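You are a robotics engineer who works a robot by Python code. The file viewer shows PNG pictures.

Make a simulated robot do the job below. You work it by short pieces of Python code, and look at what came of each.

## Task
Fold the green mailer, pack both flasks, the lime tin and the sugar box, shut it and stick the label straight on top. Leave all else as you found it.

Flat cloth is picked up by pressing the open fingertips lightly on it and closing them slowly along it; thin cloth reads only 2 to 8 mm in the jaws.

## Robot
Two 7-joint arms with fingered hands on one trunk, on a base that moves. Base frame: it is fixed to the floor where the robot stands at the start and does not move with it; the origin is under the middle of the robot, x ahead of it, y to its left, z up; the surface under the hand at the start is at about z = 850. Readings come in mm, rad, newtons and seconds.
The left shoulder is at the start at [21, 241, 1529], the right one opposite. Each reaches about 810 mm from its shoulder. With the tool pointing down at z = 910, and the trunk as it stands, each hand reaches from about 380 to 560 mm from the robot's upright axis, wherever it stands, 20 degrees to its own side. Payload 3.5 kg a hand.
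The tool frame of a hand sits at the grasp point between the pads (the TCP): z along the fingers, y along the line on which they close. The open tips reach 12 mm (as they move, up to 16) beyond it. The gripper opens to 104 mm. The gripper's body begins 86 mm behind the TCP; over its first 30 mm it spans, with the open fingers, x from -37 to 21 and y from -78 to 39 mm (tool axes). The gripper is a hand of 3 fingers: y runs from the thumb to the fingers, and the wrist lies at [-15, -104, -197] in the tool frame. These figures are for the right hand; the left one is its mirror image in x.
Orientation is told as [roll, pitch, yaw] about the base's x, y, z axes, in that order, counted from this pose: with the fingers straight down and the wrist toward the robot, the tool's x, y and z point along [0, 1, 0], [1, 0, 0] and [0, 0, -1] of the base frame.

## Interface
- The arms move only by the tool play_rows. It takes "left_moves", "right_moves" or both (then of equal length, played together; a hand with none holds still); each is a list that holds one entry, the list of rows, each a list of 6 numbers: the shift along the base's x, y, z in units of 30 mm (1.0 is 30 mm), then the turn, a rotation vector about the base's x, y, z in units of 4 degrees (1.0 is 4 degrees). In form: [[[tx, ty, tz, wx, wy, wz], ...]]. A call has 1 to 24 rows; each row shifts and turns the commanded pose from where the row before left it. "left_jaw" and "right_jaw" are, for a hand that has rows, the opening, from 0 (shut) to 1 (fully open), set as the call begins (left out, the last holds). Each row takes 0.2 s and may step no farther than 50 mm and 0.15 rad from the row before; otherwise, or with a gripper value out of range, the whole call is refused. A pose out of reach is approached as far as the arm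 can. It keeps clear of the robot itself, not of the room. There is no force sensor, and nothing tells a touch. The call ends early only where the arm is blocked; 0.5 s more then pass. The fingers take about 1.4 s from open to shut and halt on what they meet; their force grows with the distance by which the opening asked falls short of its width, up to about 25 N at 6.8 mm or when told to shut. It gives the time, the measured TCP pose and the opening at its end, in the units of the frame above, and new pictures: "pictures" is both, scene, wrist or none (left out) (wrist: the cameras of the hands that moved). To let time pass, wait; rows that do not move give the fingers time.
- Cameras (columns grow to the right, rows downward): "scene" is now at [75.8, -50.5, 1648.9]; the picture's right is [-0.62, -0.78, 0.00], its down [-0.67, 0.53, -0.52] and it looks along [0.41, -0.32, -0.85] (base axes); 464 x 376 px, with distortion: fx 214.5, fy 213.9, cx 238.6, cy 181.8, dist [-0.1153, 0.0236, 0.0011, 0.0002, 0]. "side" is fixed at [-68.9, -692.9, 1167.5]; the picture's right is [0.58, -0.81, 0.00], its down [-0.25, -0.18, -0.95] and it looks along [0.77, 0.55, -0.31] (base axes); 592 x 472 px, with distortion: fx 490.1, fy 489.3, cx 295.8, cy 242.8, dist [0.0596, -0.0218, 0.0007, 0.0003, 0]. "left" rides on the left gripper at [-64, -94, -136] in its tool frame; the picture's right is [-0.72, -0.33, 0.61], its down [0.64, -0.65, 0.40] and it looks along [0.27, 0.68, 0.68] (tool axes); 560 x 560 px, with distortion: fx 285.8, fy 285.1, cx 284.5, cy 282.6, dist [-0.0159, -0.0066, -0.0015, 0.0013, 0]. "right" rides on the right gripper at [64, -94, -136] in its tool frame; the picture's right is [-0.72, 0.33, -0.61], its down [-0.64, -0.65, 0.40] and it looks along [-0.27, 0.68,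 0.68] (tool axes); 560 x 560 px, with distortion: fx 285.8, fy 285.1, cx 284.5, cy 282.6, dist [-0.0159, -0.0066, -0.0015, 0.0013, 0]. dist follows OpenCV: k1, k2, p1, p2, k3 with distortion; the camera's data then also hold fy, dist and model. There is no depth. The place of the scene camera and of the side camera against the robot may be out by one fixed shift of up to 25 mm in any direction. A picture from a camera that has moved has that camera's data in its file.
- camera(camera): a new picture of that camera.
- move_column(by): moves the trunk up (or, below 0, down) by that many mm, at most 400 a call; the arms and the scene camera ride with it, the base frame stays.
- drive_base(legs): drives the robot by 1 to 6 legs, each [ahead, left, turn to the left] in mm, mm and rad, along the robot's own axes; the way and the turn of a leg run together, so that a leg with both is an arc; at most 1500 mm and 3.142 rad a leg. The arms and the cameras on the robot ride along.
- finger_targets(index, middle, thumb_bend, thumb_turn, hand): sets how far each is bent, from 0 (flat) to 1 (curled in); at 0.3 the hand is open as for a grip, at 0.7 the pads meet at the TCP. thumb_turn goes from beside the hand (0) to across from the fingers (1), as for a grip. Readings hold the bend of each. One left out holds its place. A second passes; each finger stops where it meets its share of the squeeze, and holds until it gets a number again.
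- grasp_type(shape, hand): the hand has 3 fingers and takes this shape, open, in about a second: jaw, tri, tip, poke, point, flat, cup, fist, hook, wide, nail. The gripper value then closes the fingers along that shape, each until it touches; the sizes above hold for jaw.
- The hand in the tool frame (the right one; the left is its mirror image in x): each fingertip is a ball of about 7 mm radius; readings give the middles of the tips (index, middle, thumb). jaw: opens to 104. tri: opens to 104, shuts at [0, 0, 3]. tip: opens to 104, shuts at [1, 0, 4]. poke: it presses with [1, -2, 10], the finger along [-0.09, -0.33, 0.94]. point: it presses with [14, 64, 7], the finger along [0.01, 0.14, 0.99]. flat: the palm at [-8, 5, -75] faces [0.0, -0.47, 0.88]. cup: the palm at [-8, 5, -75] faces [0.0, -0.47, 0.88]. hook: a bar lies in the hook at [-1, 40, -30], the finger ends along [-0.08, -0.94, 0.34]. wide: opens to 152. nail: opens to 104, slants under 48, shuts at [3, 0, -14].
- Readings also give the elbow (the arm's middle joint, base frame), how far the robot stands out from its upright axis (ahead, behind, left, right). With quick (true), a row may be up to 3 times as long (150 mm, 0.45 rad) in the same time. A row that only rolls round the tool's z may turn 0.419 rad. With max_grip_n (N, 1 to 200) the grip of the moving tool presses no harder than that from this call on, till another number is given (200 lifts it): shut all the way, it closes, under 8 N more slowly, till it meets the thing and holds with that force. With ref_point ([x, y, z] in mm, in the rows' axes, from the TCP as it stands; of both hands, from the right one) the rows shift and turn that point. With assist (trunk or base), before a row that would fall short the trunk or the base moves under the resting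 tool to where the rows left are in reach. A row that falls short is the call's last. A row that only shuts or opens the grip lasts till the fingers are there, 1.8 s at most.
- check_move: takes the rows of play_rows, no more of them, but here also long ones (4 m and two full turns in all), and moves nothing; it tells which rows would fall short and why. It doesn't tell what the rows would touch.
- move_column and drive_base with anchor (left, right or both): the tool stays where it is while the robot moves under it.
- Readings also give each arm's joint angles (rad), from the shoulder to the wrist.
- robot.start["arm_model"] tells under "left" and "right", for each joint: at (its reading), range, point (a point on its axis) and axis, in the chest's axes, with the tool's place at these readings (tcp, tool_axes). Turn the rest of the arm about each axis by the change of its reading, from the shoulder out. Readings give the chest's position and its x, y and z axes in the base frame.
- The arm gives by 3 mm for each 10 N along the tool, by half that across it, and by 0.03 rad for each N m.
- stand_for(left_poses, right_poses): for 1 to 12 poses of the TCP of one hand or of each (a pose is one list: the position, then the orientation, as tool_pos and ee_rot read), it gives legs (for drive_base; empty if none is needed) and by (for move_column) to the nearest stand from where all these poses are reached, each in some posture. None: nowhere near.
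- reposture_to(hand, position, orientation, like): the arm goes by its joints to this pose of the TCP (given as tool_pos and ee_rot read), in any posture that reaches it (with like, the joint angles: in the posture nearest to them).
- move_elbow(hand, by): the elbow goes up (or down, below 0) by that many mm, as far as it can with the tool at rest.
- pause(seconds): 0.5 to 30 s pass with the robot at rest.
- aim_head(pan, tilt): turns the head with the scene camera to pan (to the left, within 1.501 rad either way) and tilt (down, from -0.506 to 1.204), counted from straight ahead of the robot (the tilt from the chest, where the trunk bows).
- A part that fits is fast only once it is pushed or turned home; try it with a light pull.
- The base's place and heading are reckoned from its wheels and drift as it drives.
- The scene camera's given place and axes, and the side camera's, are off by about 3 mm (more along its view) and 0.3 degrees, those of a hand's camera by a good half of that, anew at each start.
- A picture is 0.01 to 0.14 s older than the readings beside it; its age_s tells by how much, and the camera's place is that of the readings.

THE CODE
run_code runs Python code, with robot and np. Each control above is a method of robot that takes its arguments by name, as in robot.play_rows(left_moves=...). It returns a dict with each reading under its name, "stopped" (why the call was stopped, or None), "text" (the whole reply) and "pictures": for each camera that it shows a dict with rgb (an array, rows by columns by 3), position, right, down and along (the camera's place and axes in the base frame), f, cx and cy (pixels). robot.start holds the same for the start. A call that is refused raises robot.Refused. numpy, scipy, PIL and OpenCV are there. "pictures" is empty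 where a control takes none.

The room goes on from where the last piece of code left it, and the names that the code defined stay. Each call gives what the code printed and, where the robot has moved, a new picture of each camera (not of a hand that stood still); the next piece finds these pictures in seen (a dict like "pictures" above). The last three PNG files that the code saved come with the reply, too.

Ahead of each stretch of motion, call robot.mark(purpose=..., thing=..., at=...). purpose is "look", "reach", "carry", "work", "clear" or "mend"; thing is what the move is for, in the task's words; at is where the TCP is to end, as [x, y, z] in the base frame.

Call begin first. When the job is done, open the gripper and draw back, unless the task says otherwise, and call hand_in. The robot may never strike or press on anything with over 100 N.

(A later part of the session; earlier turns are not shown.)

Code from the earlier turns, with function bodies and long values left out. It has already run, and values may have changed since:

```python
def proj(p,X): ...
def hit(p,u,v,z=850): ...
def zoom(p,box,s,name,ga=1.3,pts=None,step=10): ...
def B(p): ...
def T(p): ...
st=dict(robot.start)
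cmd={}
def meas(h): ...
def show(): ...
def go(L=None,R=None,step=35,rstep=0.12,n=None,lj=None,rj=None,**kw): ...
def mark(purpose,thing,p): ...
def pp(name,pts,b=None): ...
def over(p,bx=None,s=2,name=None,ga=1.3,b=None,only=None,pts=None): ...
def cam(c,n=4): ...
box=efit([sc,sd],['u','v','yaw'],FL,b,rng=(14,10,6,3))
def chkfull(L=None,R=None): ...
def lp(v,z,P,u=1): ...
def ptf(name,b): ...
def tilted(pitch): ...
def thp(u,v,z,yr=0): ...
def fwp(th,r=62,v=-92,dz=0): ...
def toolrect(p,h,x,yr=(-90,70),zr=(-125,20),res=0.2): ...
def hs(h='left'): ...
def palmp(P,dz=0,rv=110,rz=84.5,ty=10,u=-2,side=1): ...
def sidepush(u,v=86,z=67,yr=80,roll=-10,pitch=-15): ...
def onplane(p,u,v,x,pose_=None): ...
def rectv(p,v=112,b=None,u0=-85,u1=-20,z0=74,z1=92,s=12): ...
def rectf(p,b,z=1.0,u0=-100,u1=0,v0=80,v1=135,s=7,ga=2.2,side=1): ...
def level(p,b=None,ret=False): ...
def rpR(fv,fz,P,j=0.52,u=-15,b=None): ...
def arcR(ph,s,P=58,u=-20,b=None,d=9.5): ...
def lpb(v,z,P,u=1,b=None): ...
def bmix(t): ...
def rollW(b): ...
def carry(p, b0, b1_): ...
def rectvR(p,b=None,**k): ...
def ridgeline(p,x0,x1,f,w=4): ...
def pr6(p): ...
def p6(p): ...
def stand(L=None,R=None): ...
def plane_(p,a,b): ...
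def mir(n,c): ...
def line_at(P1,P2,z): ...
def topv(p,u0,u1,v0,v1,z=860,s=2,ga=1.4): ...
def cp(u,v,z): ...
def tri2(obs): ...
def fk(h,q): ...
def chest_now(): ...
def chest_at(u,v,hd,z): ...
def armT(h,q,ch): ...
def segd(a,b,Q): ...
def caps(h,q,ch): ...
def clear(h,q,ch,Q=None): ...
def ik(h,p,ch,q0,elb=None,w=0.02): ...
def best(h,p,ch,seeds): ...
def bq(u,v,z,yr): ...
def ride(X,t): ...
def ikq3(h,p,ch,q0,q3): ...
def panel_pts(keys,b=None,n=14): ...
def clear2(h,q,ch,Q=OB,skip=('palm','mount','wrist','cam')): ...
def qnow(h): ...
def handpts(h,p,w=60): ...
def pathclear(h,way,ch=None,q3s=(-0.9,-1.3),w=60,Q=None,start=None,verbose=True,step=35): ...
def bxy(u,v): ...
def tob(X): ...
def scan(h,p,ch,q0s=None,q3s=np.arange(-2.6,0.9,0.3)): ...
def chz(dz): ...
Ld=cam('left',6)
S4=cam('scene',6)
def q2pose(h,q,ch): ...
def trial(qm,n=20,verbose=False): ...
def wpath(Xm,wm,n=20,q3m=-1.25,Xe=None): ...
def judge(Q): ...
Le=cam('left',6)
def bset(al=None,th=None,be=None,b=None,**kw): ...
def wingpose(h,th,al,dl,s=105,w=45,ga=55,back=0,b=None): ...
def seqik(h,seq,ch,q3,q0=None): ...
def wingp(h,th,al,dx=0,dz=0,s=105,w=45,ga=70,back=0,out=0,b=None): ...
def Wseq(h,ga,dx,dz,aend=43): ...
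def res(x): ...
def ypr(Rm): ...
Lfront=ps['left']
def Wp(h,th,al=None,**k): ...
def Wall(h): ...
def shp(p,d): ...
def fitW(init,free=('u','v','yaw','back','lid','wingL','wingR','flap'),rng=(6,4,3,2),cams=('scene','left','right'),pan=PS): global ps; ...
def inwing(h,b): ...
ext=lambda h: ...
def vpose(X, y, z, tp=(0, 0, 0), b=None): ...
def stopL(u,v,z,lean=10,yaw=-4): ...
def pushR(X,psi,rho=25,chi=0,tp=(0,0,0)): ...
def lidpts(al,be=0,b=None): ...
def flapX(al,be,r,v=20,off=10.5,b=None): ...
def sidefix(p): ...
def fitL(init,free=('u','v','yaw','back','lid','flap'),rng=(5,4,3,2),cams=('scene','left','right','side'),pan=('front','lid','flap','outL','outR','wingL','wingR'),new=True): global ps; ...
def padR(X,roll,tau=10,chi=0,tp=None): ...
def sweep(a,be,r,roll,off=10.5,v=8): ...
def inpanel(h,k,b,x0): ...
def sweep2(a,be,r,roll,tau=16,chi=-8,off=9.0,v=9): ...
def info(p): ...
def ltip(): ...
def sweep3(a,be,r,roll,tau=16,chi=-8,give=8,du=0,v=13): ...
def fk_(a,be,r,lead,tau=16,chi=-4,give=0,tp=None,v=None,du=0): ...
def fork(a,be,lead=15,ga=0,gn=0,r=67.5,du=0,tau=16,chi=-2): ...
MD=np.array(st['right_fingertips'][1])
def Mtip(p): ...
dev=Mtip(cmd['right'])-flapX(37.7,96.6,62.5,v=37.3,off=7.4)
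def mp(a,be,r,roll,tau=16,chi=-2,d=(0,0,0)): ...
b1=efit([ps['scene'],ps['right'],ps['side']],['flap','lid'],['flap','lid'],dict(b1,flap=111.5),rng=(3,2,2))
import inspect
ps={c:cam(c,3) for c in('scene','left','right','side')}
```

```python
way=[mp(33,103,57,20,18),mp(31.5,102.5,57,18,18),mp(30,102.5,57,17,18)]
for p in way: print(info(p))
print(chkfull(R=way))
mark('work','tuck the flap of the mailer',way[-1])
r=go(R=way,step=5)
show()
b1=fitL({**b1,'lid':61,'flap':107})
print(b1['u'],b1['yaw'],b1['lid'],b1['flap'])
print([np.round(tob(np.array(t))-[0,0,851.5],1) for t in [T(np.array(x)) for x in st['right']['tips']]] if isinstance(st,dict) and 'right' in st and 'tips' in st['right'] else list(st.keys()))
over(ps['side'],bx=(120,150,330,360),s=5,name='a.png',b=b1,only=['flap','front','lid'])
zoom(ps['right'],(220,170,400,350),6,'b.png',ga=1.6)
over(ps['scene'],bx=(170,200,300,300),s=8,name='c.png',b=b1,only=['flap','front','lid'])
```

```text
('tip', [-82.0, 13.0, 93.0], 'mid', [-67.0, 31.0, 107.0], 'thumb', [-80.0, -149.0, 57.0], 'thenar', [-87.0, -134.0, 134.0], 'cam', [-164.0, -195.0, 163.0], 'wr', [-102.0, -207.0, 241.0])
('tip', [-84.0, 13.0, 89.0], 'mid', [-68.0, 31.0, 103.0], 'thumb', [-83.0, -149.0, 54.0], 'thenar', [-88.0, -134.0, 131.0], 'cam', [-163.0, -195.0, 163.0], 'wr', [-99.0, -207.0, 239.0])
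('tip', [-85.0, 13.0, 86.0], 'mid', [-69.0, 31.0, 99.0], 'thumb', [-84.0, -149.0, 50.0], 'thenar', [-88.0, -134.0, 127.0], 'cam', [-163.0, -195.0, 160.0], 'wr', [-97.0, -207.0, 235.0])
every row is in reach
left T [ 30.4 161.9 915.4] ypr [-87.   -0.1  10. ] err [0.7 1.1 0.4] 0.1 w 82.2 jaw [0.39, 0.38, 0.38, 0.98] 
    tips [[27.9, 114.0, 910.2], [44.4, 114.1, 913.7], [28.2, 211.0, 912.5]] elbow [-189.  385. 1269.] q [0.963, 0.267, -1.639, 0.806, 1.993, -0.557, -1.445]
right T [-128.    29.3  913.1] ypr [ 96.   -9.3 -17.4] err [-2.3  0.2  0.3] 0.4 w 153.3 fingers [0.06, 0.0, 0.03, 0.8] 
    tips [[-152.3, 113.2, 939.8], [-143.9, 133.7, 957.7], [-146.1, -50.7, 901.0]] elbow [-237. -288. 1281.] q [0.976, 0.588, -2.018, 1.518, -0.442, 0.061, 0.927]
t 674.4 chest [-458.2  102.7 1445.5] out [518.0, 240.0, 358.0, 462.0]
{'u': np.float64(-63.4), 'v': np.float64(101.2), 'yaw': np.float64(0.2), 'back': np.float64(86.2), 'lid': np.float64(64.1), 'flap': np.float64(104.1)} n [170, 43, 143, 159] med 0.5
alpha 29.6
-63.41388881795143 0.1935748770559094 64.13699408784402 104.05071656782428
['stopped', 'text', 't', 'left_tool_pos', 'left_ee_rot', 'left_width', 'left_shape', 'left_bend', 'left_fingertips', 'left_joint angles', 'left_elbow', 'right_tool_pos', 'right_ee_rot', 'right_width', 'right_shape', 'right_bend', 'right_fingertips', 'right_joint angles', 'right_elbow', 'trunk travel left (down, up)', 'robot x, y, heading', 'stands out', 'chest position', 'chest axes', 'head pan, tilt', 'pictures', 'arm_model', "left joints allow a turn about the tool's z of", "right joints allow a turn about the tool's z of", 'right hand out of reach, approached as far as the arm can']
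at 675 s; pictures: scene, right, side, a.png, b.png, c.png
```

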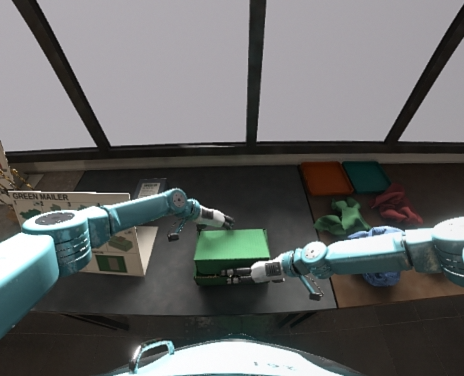

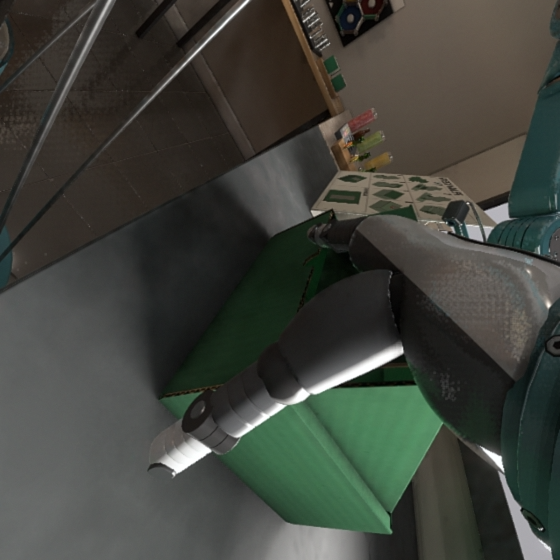

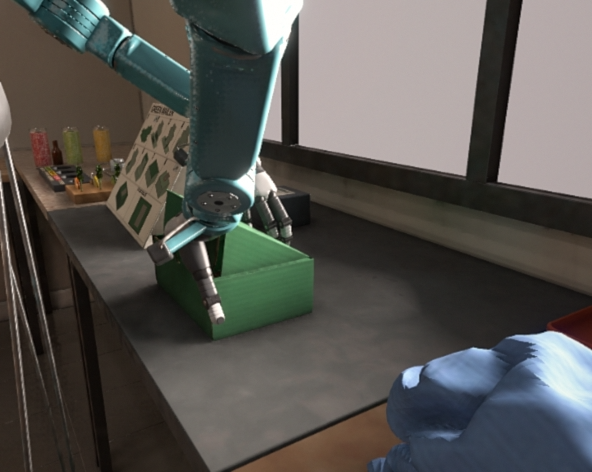

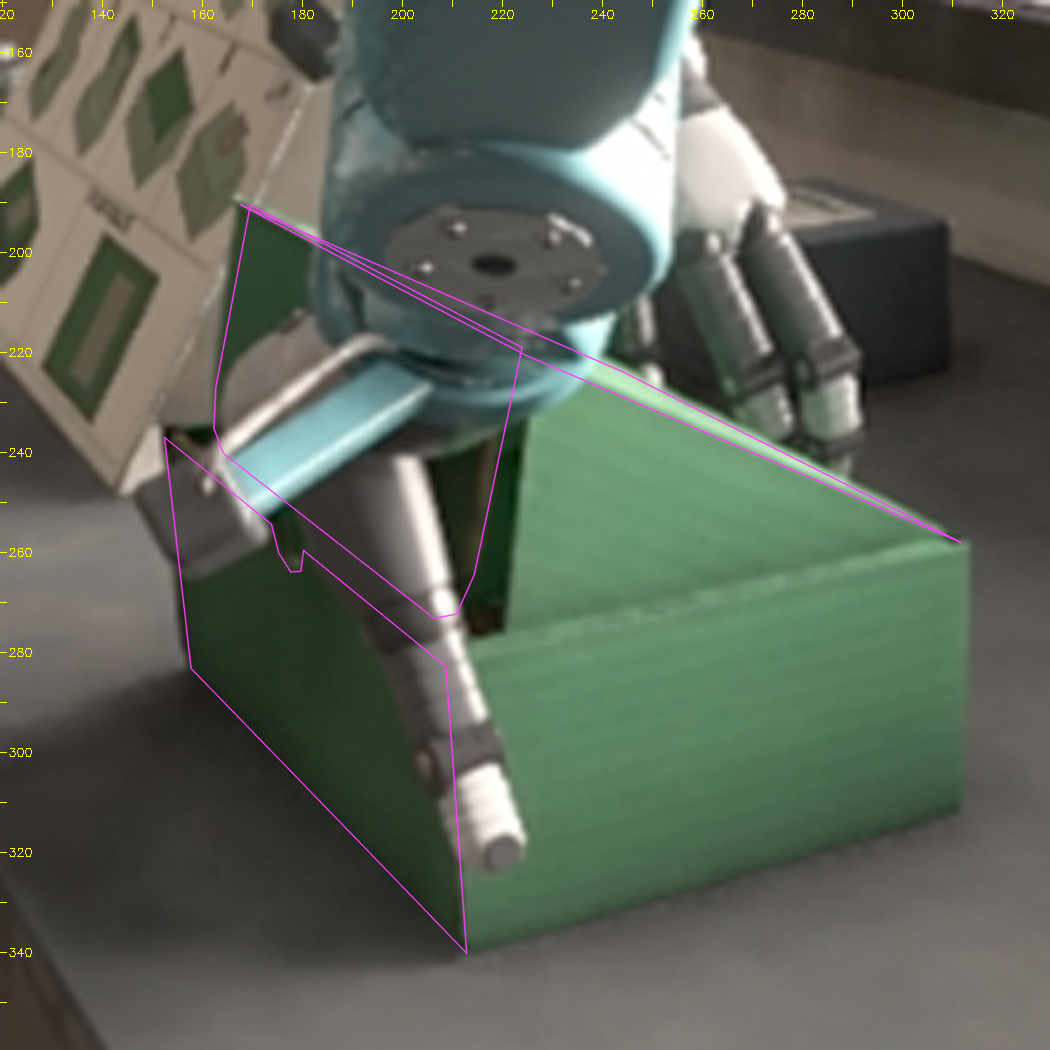

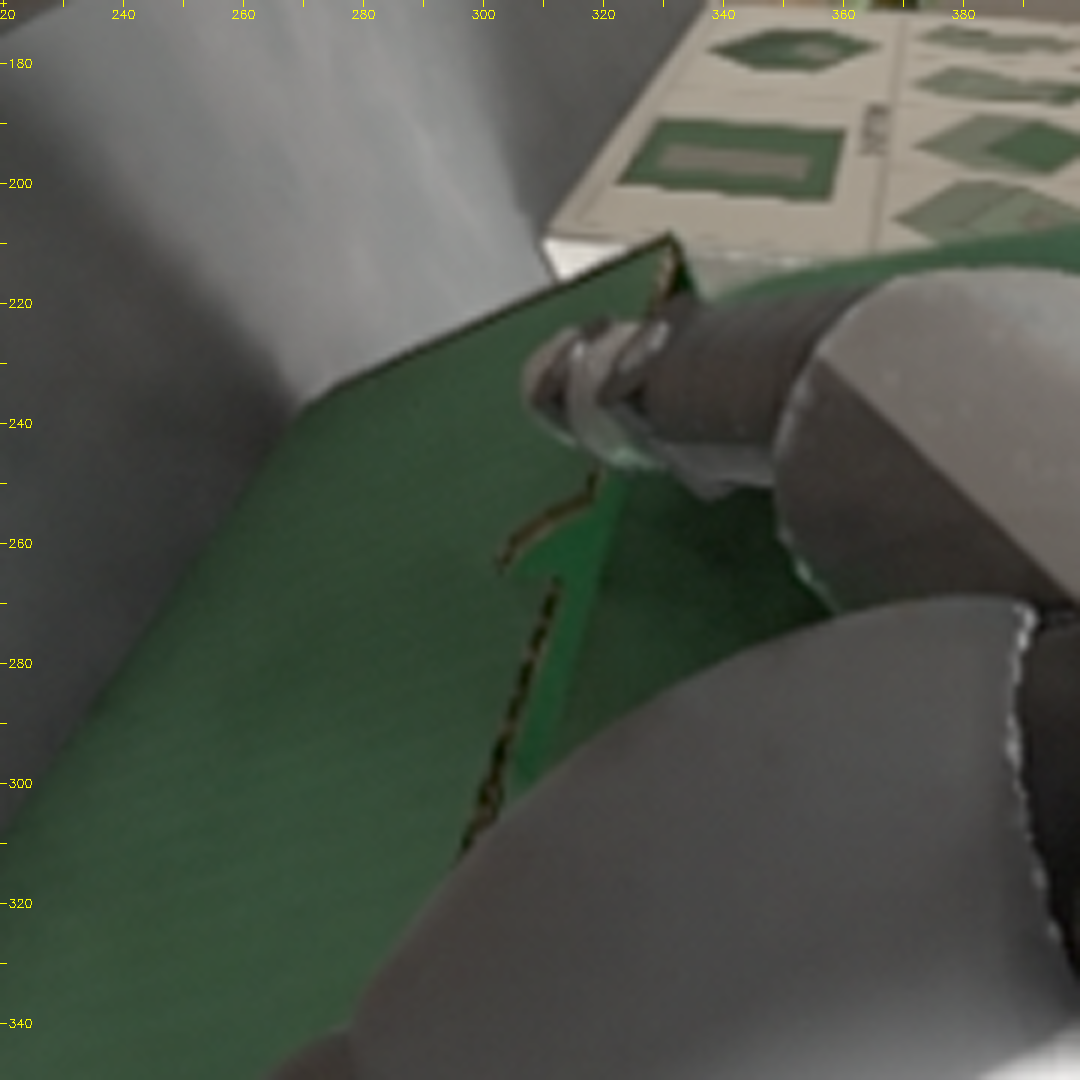

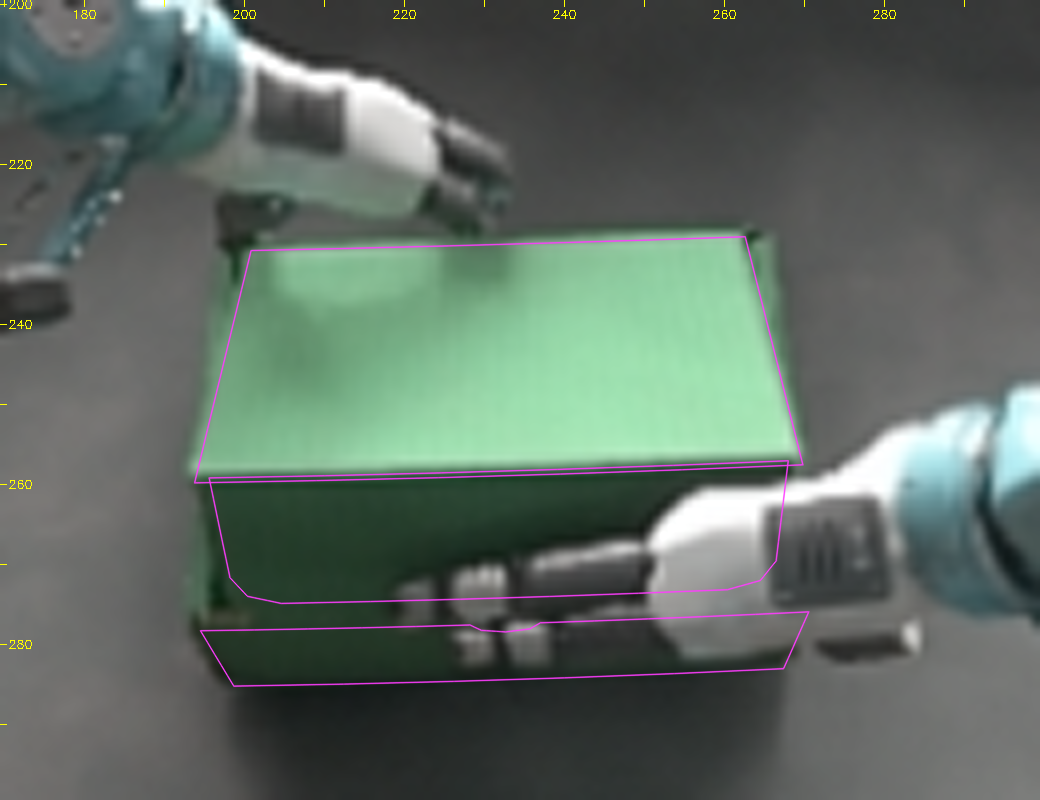

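```python
m=meas('right')
for x in st['right_fingertips']:
    x=np.array(x);print(np.round(m[1].T@(x-m[0]),1),np.round(tob(T(x))-[0,0,851.5],1))
print(np.round(tob(pp('flap',[383,0,0],b1))-[0,0,851.5],1),np.round(tob(pp('flap',[383,0,-2.5],b1))-[0,0,851.5],1),np.round(tob(pp('front',[-76.7-80,50,0],b1))-[0,0,851.5],1))
over(ps['right'],bx=(200,170,440,410),s=5,name='a.png',b=b1,only=['flap','front'],ga=1.7)
over(ps['left'],bx=(200,250,440,490),s=5,name='b.png',b=b1,only=['flap','front','wingL','lid'],ga=1.5)
print(tob(T(ps['right']['position']))-[0,0,851.5],tob(T(ps['left']['position']))-[0,0,851.5])
```

```text
[700.1  84.  782. ] [-520.9  126.6 -868. ]
[723.   99.4 788.8] [-542.2  142.  -878.7]
[633.1 -70.1 768.1] [-447.1  -24.8 -860. ]
[-69.6   1.8  80.8] [-72.    1.8  81.4] [-78.4  51.9  79.9]
[-157.27895613 -188.72141152  154.1       ] [  3.54691078 150.87037362 186.6       ]
at 675 s; pictures: a.png, b.png
```

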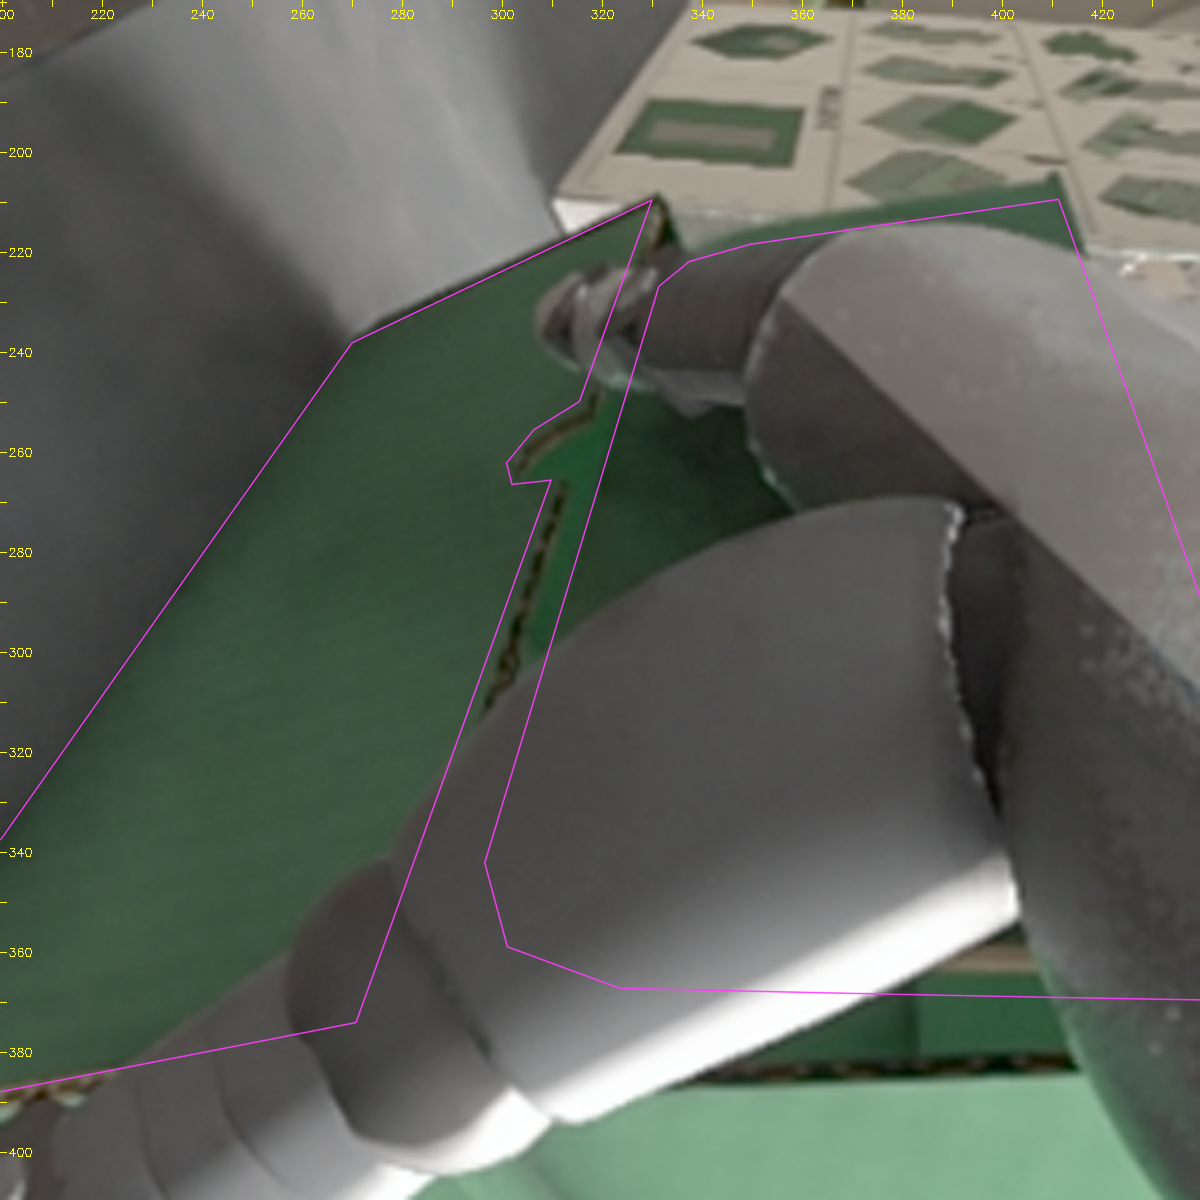

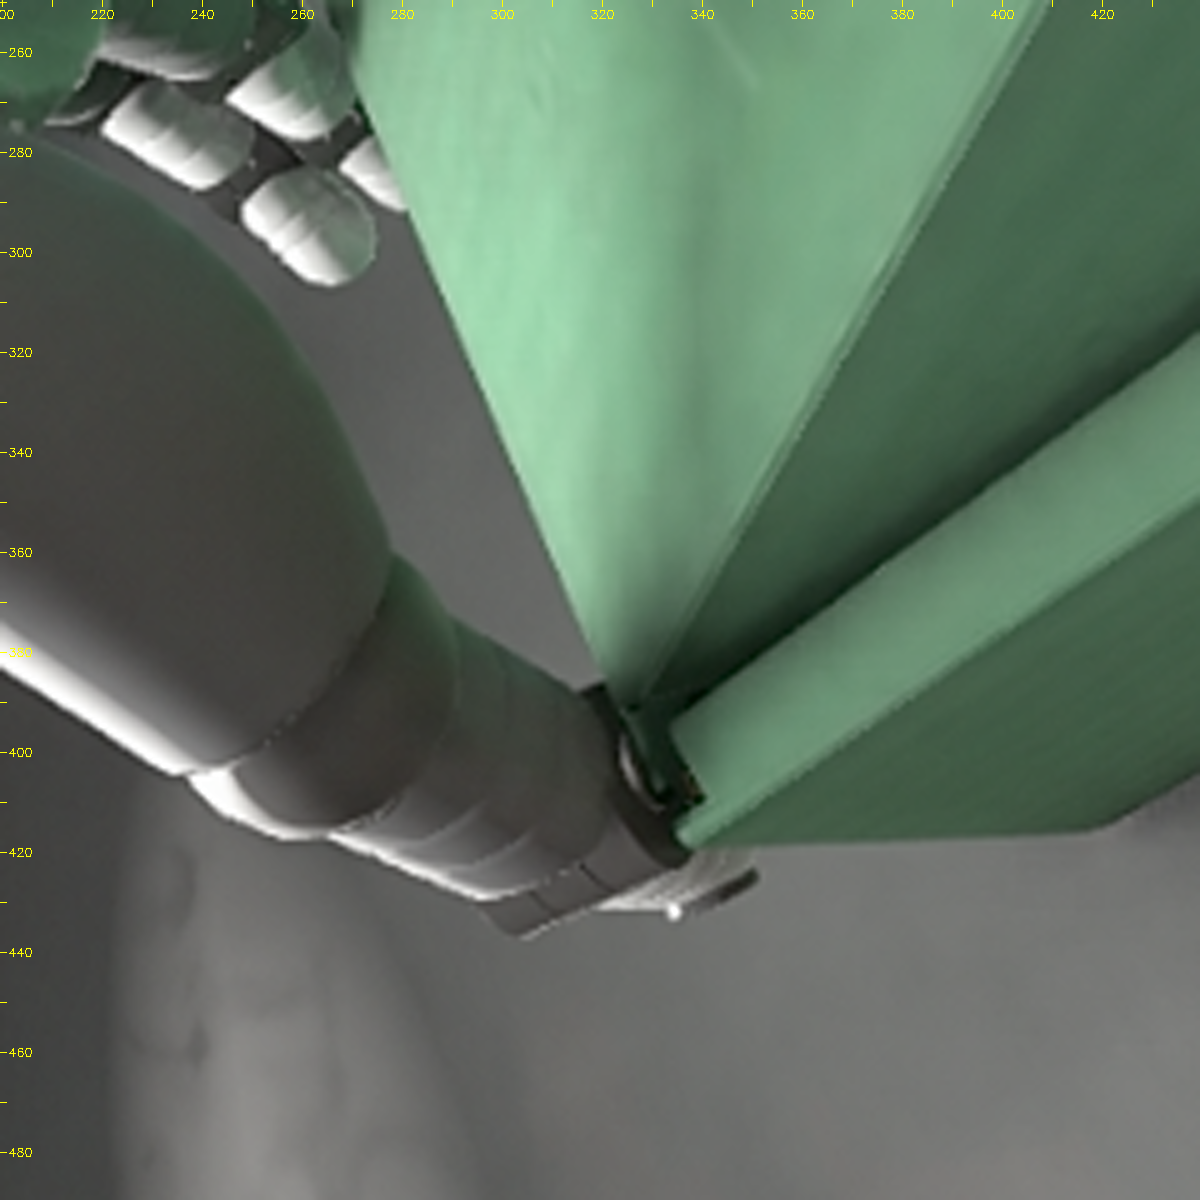

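```python
print(st['right_fingertips'])
way=[mp(28.5,102.5,57,16,18),mp(27,102.5,57,15,18),mp(25.5,102.5,57,14,18)]
for p in way: print(info(p))
print(chkfull(R=way))
mark('work','tuck the flap of the mailer',way[-1])
r=go(R=way,step=5)
show();print(st['right_fingertips'])
b1=fitL({**b1,'lid':68,'flap':103})
print(np.round(tob(pp('flap',[383,0,-2.5],b1))-[0,0,851.5],1))
over(ps['side'],bx=(120,150,330,360),s=5,name='a.png',b=b1,only=['flap','front','lid'])
zoom(ps['right'],(220,170,400,350),6,'b.png',ga=1.6)
over(ps['scene'],bx=(170,200,300,300),s=8,name='c.png',b=b1,only=['flap','front','lid'])
```

```text
[[10.9, 89.2, -16.5], [-3.4, 111.3, -27.2], [25.0, -78.6, -8.5]]
('tip', [-86.0, 13.0, 82.0], 'mid', [-70.0, 31.0, 95.0], 'thumb', [-86.0, -149.0, 47.0], 'thenar', [-88.0, -134.0, 124.0], 'cam', [-162.0, -195.0, 158.0], 'wr', [-96.0, -207.0, 232.0])
('tip', [-87.0, 13.0, 78.0], 'mid', [-70.0, 31.0, 91.0], 'thumb', [-87.0, -149.0, 43.0], 'thenar', [-88.0, -134.0, 120.0], 'cam', [-162.0, -195.0, 156.0], 'wr', [-94.0, -207.0, 228.0])
('tip', [-87.0, 13.0, 74.0], 'mid', [-71.0, 31.0, 87.0], 'thumb', [-89.0, -149.0, 39.0], 'thenar', [-88.0, -134.0, 116.0], 'cam', [-161.0, -195.0, 153.0], 'wr', [-92.0, -207.0, 224.0])
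every row is in reach
left T [ 31.2 161.3 916.2] ypr [-87.   -0.2   9.9] err [1.6 0.6 1.2] 0.2 w 82.0 jaw [0.38, 0.38, 0.39, 0.99] 
    tips [[29.0, 111.8, 912.4], [45.3, 113.6, 914.6], [29.6, 212.3, 913.3]] elbow [-189.  385. 1269.] q [0.963, 0.267, -1.639, 0.808, 1.993, -0.555, -1.445]
right T [-131.8   28.8  900.4] ypr [ 95.4  -9.6 -14.2] err [-2.5 -0.2 -0.1] 0.4 w 155.2 fingers [0.04, 0.0, 0.02, 0.8] 
    tips [[-155.1, 114.7, 930.1], [-139.5, 130.3, 940.6], [-150.7, -51.1, 889.3]] elbow [-236. -281. 1274.] q [0.958, 0.562, -2.012, 1.445, -0.419, 0.129, 0.942]
t 678.6 chest [-458.2  102.5 1445.5] out [518.0, 240.0, 358.0, 455.0]
[[11.1, 91.4, -17.9], [-7.4, 107.0, -21.5], [25.0, -78.6, -8.5]]
{'u': np.float64(-64.2), 'v': np.float64(102.5), 'yaw': np.float64(0.4), 'back': np.float64(85.7), 'lid': np.float64(69.3), 'flap': np.float64(105.9)} n [180, 55, 119, 163] med 0.75
alpha 25.0
[-69.2   2.9  68.7]
at 679 s; pictures: scene, right, side, a.png, b.png, c.png
```

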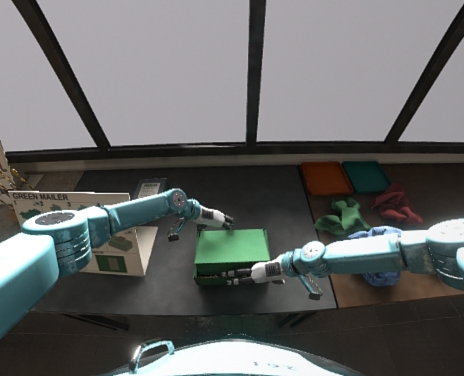

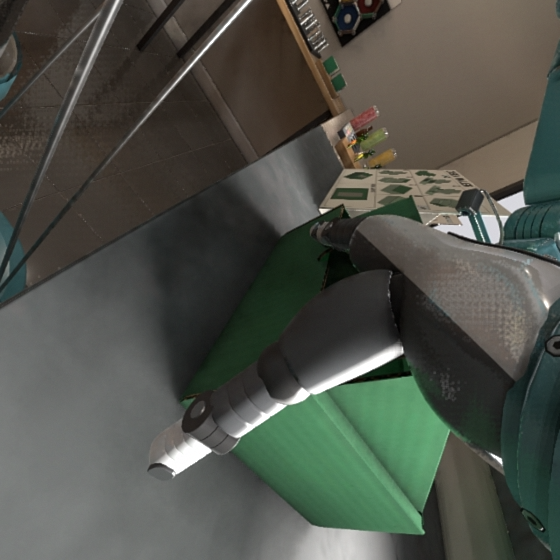

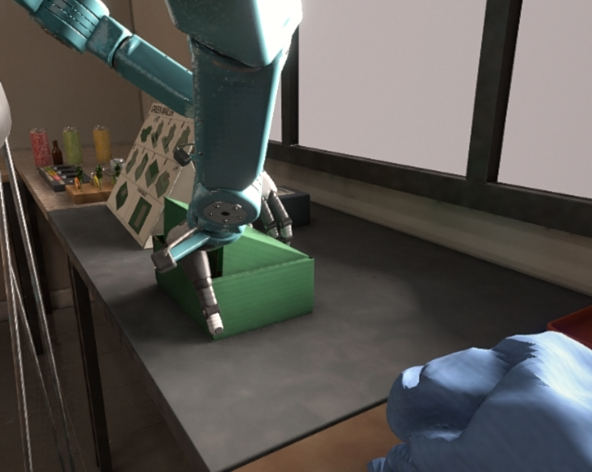

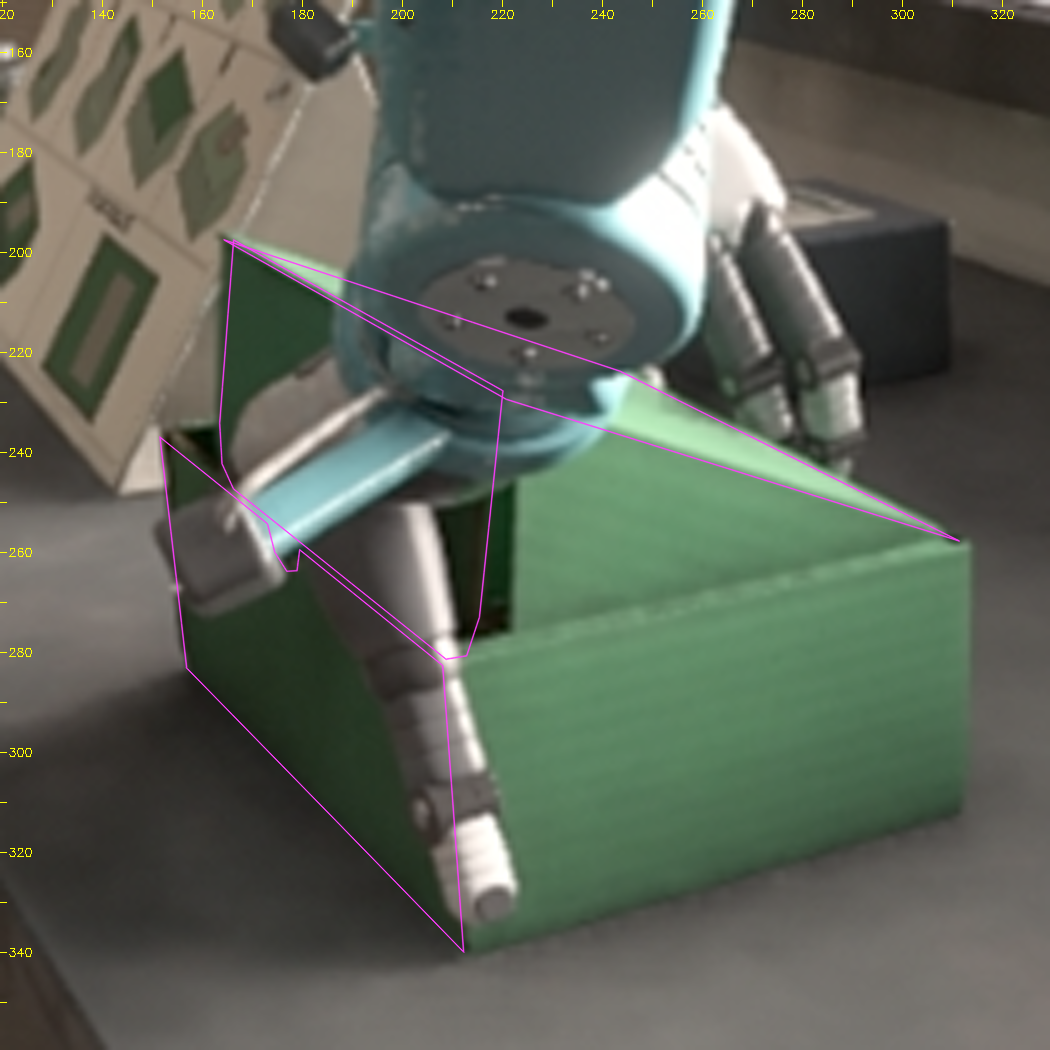

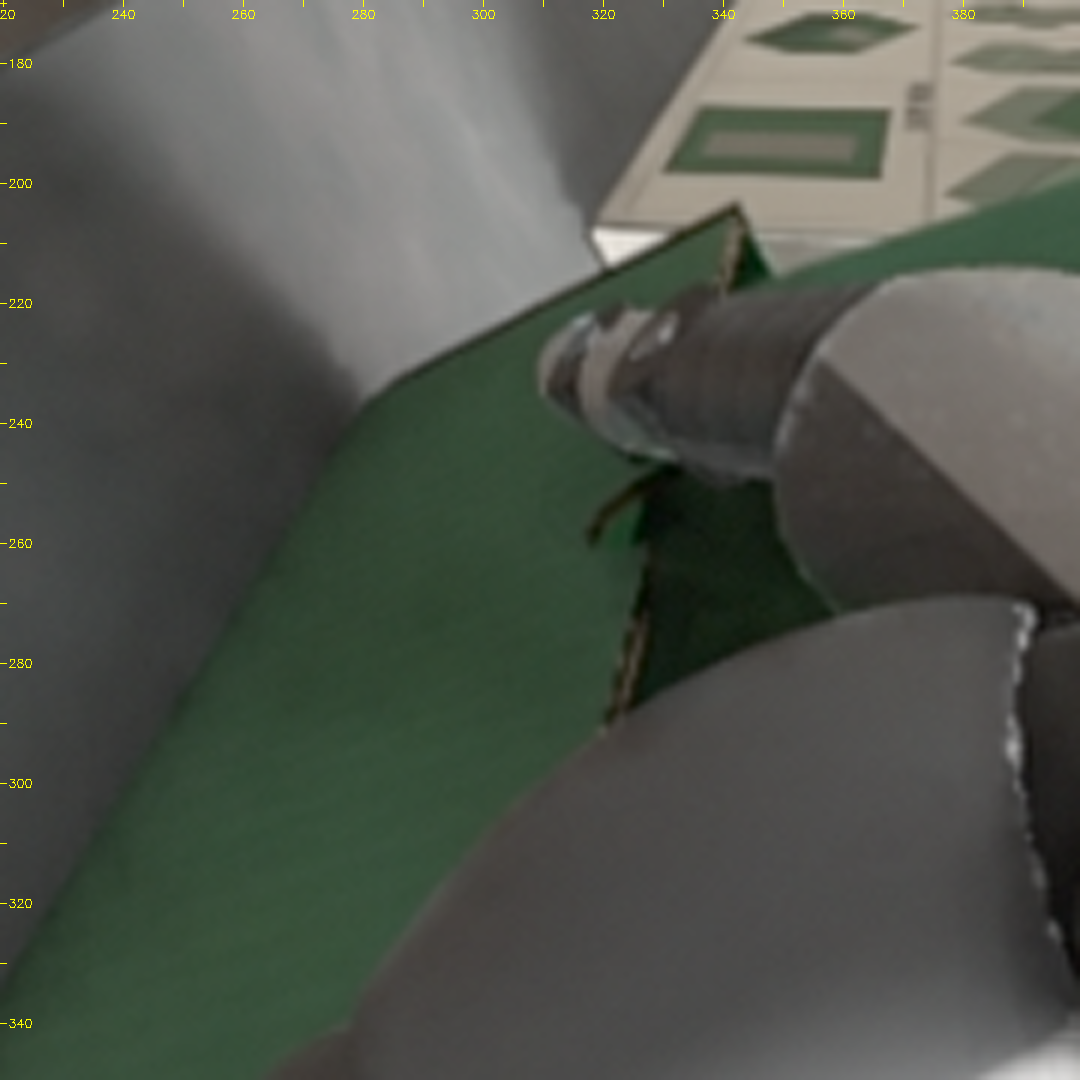

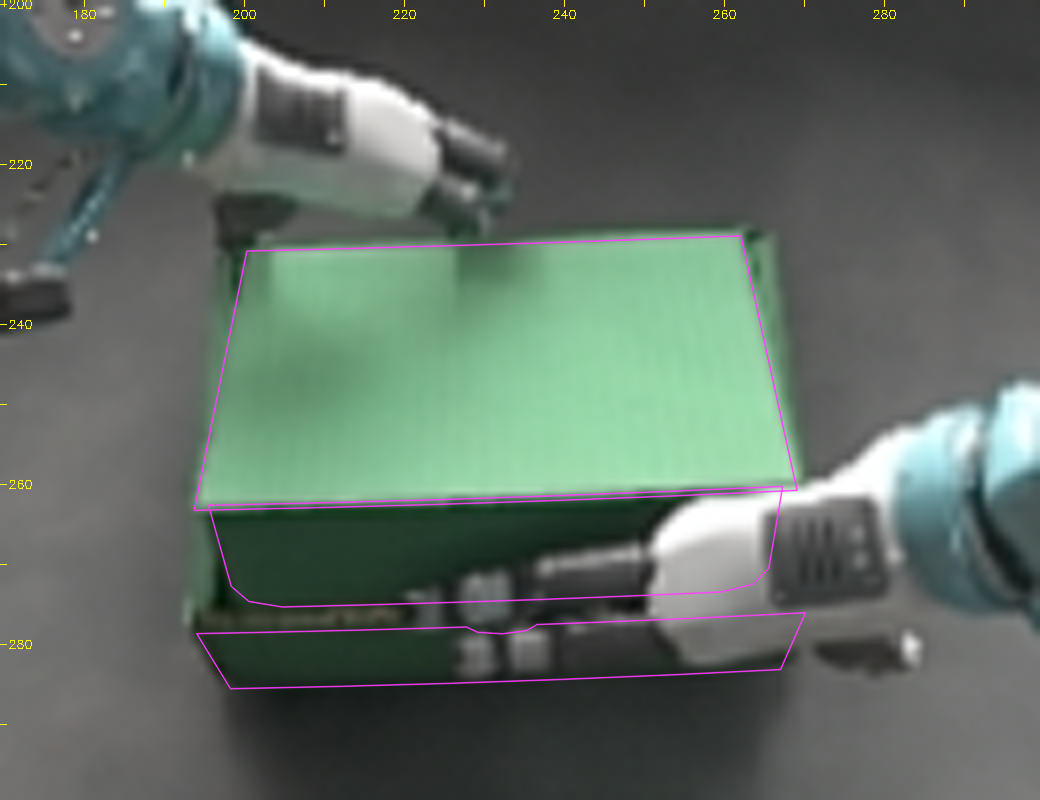

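```python
for n in ['Ld','Le','Lf','Lfront','S2','S3','S4']:
    p=globals()[n];print(n,np.round(T(p['position'])),np.round(proj(p,B(np.array([160,430,930.]))),0))
def zc(p,X,h,s,name,ga=1.3):
    c=np.array(proj(p,B(np.array(X,float)))).ravel();H,W=p['rgb'].shape[:2]
    x0=int(max(0,min(W-2*h,c[0]-h)));y0=int(max(0,min(H-2*h,c[1]-h)))
    zoom(p,(x0,y0,x0+2*h,y0+2*h),s,name,ga=ga)
zc(Ld,[190,430,930],100,5,'a.png');zc(Le,[190,430,930],100,5,'b.png');zc(Lfront,[190,430,930],100,5,'c.png')
```

```text
Ld [ 305.  598. 1181.] [[264. 444.]]
Le [ 273.  596. 1157.] [[220. 331.]]
Lf [ 317.  701. 1173.] [[198. 557.]]
Lfront [-225.  183. 1235.] [[179. 421.]]
S2 [-276.  304. 1582.] [[200. 210.]]
S3 [-276.  304. 1581.] [[200. 210.]]
S4 [-267.  290. 1467.] [[191. 192.]]
at 679 s; pictures: a.png, b.png, c.png
```

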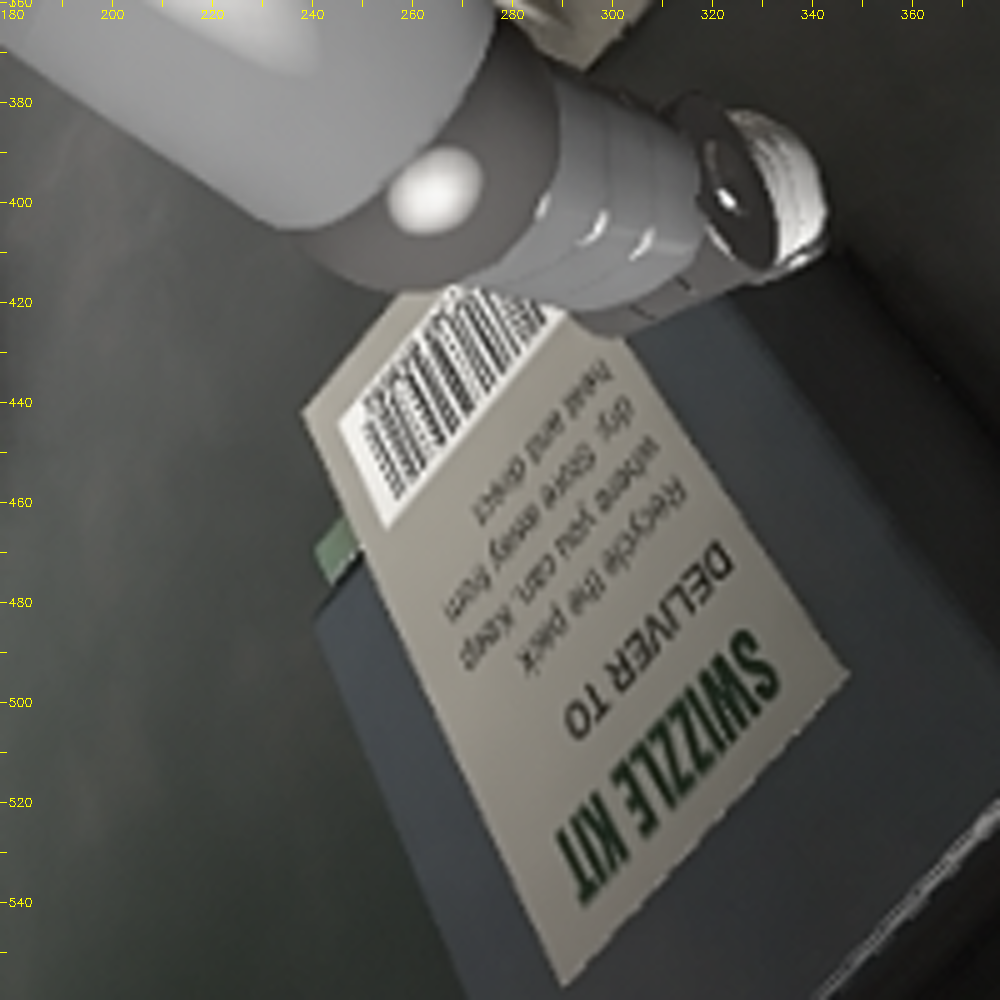

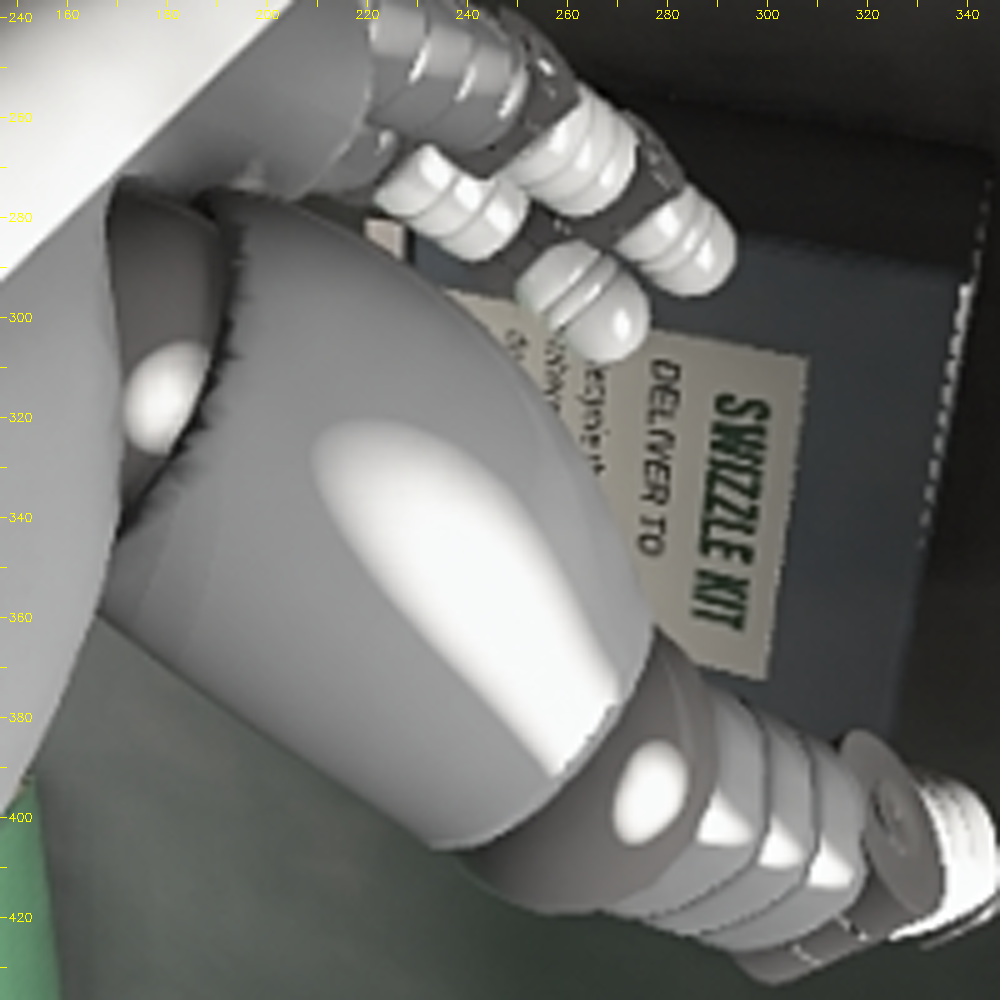

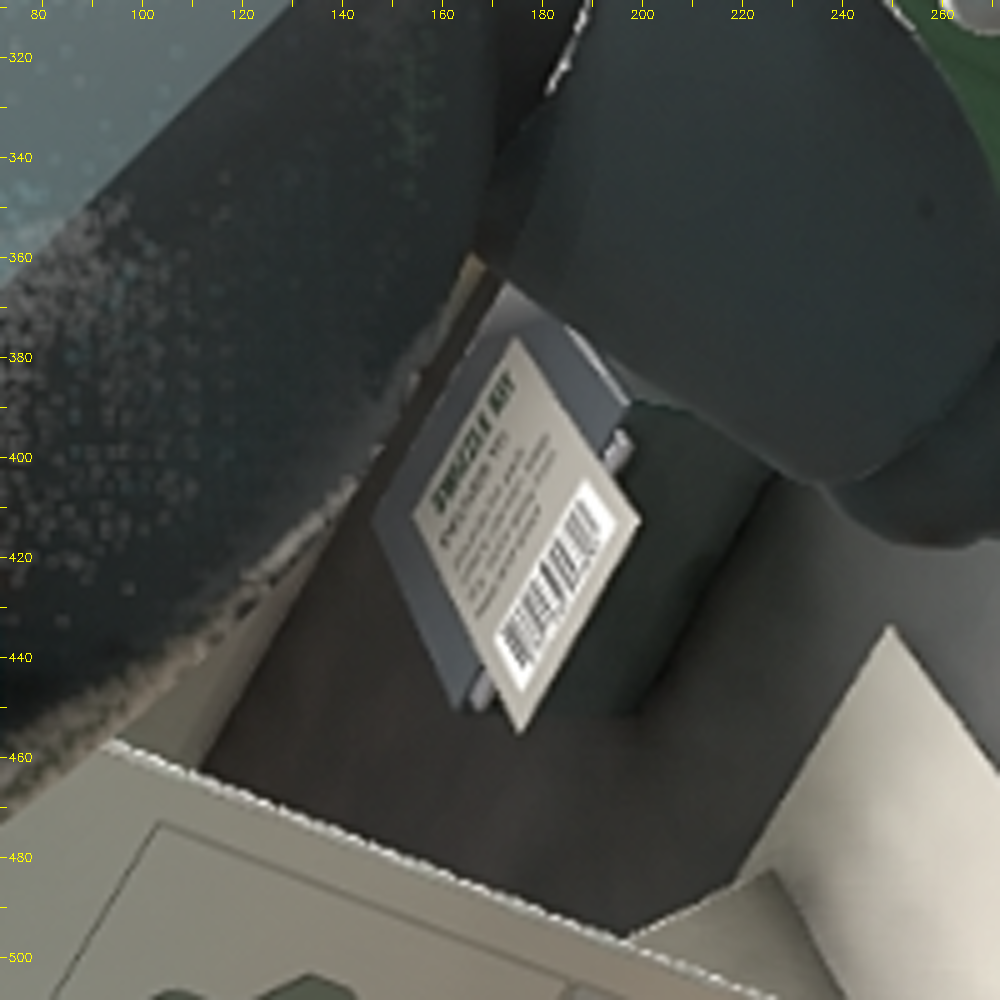

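```python
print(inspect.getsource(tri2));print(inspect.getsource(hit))
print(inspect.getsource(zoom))
for a,b in[((290.6,557.4),(300.4,373)),((348,495),(309,308.4))]:
    print(tri2(Ld,a,Le,b))
zc(ps['side'],[190,430,930],50,10,'a.png',1.5);zc(ps['scene'],[190,430,930],40,12,'b.png',1.5);zc(S4,[190,430,930],40,12,'c.png',1.5)
```

```text
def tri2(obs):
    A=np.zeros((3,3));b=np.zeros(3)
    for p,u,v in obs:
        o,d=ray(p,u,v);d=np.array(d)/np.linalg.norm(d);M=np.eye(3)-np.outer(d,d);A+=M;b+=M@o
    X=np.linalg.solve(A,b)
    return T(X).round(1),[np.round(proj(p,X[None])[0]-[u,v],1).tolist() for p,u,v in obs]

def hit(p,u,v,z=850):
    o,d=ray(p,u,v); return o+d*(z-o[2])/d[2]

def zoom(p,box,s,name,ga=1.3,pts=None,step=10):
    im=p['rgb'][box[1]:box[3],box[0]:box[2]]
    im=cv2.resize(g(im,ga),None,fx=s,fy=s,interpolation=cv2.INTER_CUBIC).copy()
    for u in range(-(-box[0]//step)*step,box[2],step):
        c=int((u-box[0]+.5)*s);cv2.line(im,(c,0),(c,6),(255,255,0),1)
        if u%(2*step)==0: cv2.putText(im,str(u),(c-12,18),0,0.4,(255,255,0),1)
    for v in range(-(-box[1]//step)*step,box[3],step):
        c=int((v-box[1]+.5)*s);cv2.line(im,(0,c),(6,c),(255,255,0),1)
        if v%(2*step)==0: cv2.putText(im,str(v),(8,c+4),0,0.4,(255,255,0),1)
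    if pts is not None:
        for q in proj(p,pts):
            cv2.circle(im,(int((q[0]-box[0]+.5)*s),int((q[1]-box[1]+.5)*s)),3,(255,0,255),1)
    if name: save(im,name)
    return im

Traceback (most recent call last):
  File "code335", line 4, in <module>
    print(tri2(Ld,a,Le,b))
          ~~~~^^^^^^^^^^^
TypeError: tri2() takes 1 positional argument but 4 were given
at 679 s; pictures: none, as the robot has not moved
```

```python
for a,b in[((290.1,556.9),(299.9,372.5)),((347.5,494.5),(308.5,307.9))]:
    print(tri2([(Ld,*a),(Le,*b)]))
for z in(925,930,935):
    print(z,[np.round(T(hit(Ld,*a,z)),1)[:2].tolist() for a in[(238.1,442.1),(290.1,556.9),(347.5,494.5)]],[np.round(T(hit(Lfront,*a,z)),1)[:2].tolist() for a in[(199.7,412.5),(174.5,376.1),(154.1,411.5),(175.7,455.5)]])
zc(ps['side'],[190,430,930],50,10,'a.png',1.5);zc(ps['scene'],[190,430,930],40,12,'b.png',1.5);zc(S4,[190,430,930],40,12,'c.png',1.5)
```

```text
(array([247.8, 408.8, 938. ]), [[0.9, -0.1], [-0.5, 0.7]])
(array([247.9, 480.5, 938.4]), [[0.4, -0.1], [-0.2, 0.3]])
925 [[131.2, 398.0], [244.3, 397.7], [244.5, 473.7]] [[130.9, 394.0], [245.8, 395.8], [246.0, 471.2], [130.4, 470.4]]
930 [[134.6, 401.9], [245.5, 401.6], [245.7, 476.1]] [[125.2, 390.6], [238.2, 392.4], [238.4, 466.6], [124.7, 465.7]]
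935 [[138.0, 405.8], [246.7, 405.5], [246.9, 478.5]] [[119.4, 387.2], [230.6, 388.9], [230.8, 461.9], [118.9, 461.1]]
at 679 s; pictures: a.png, b.png, c.png
```

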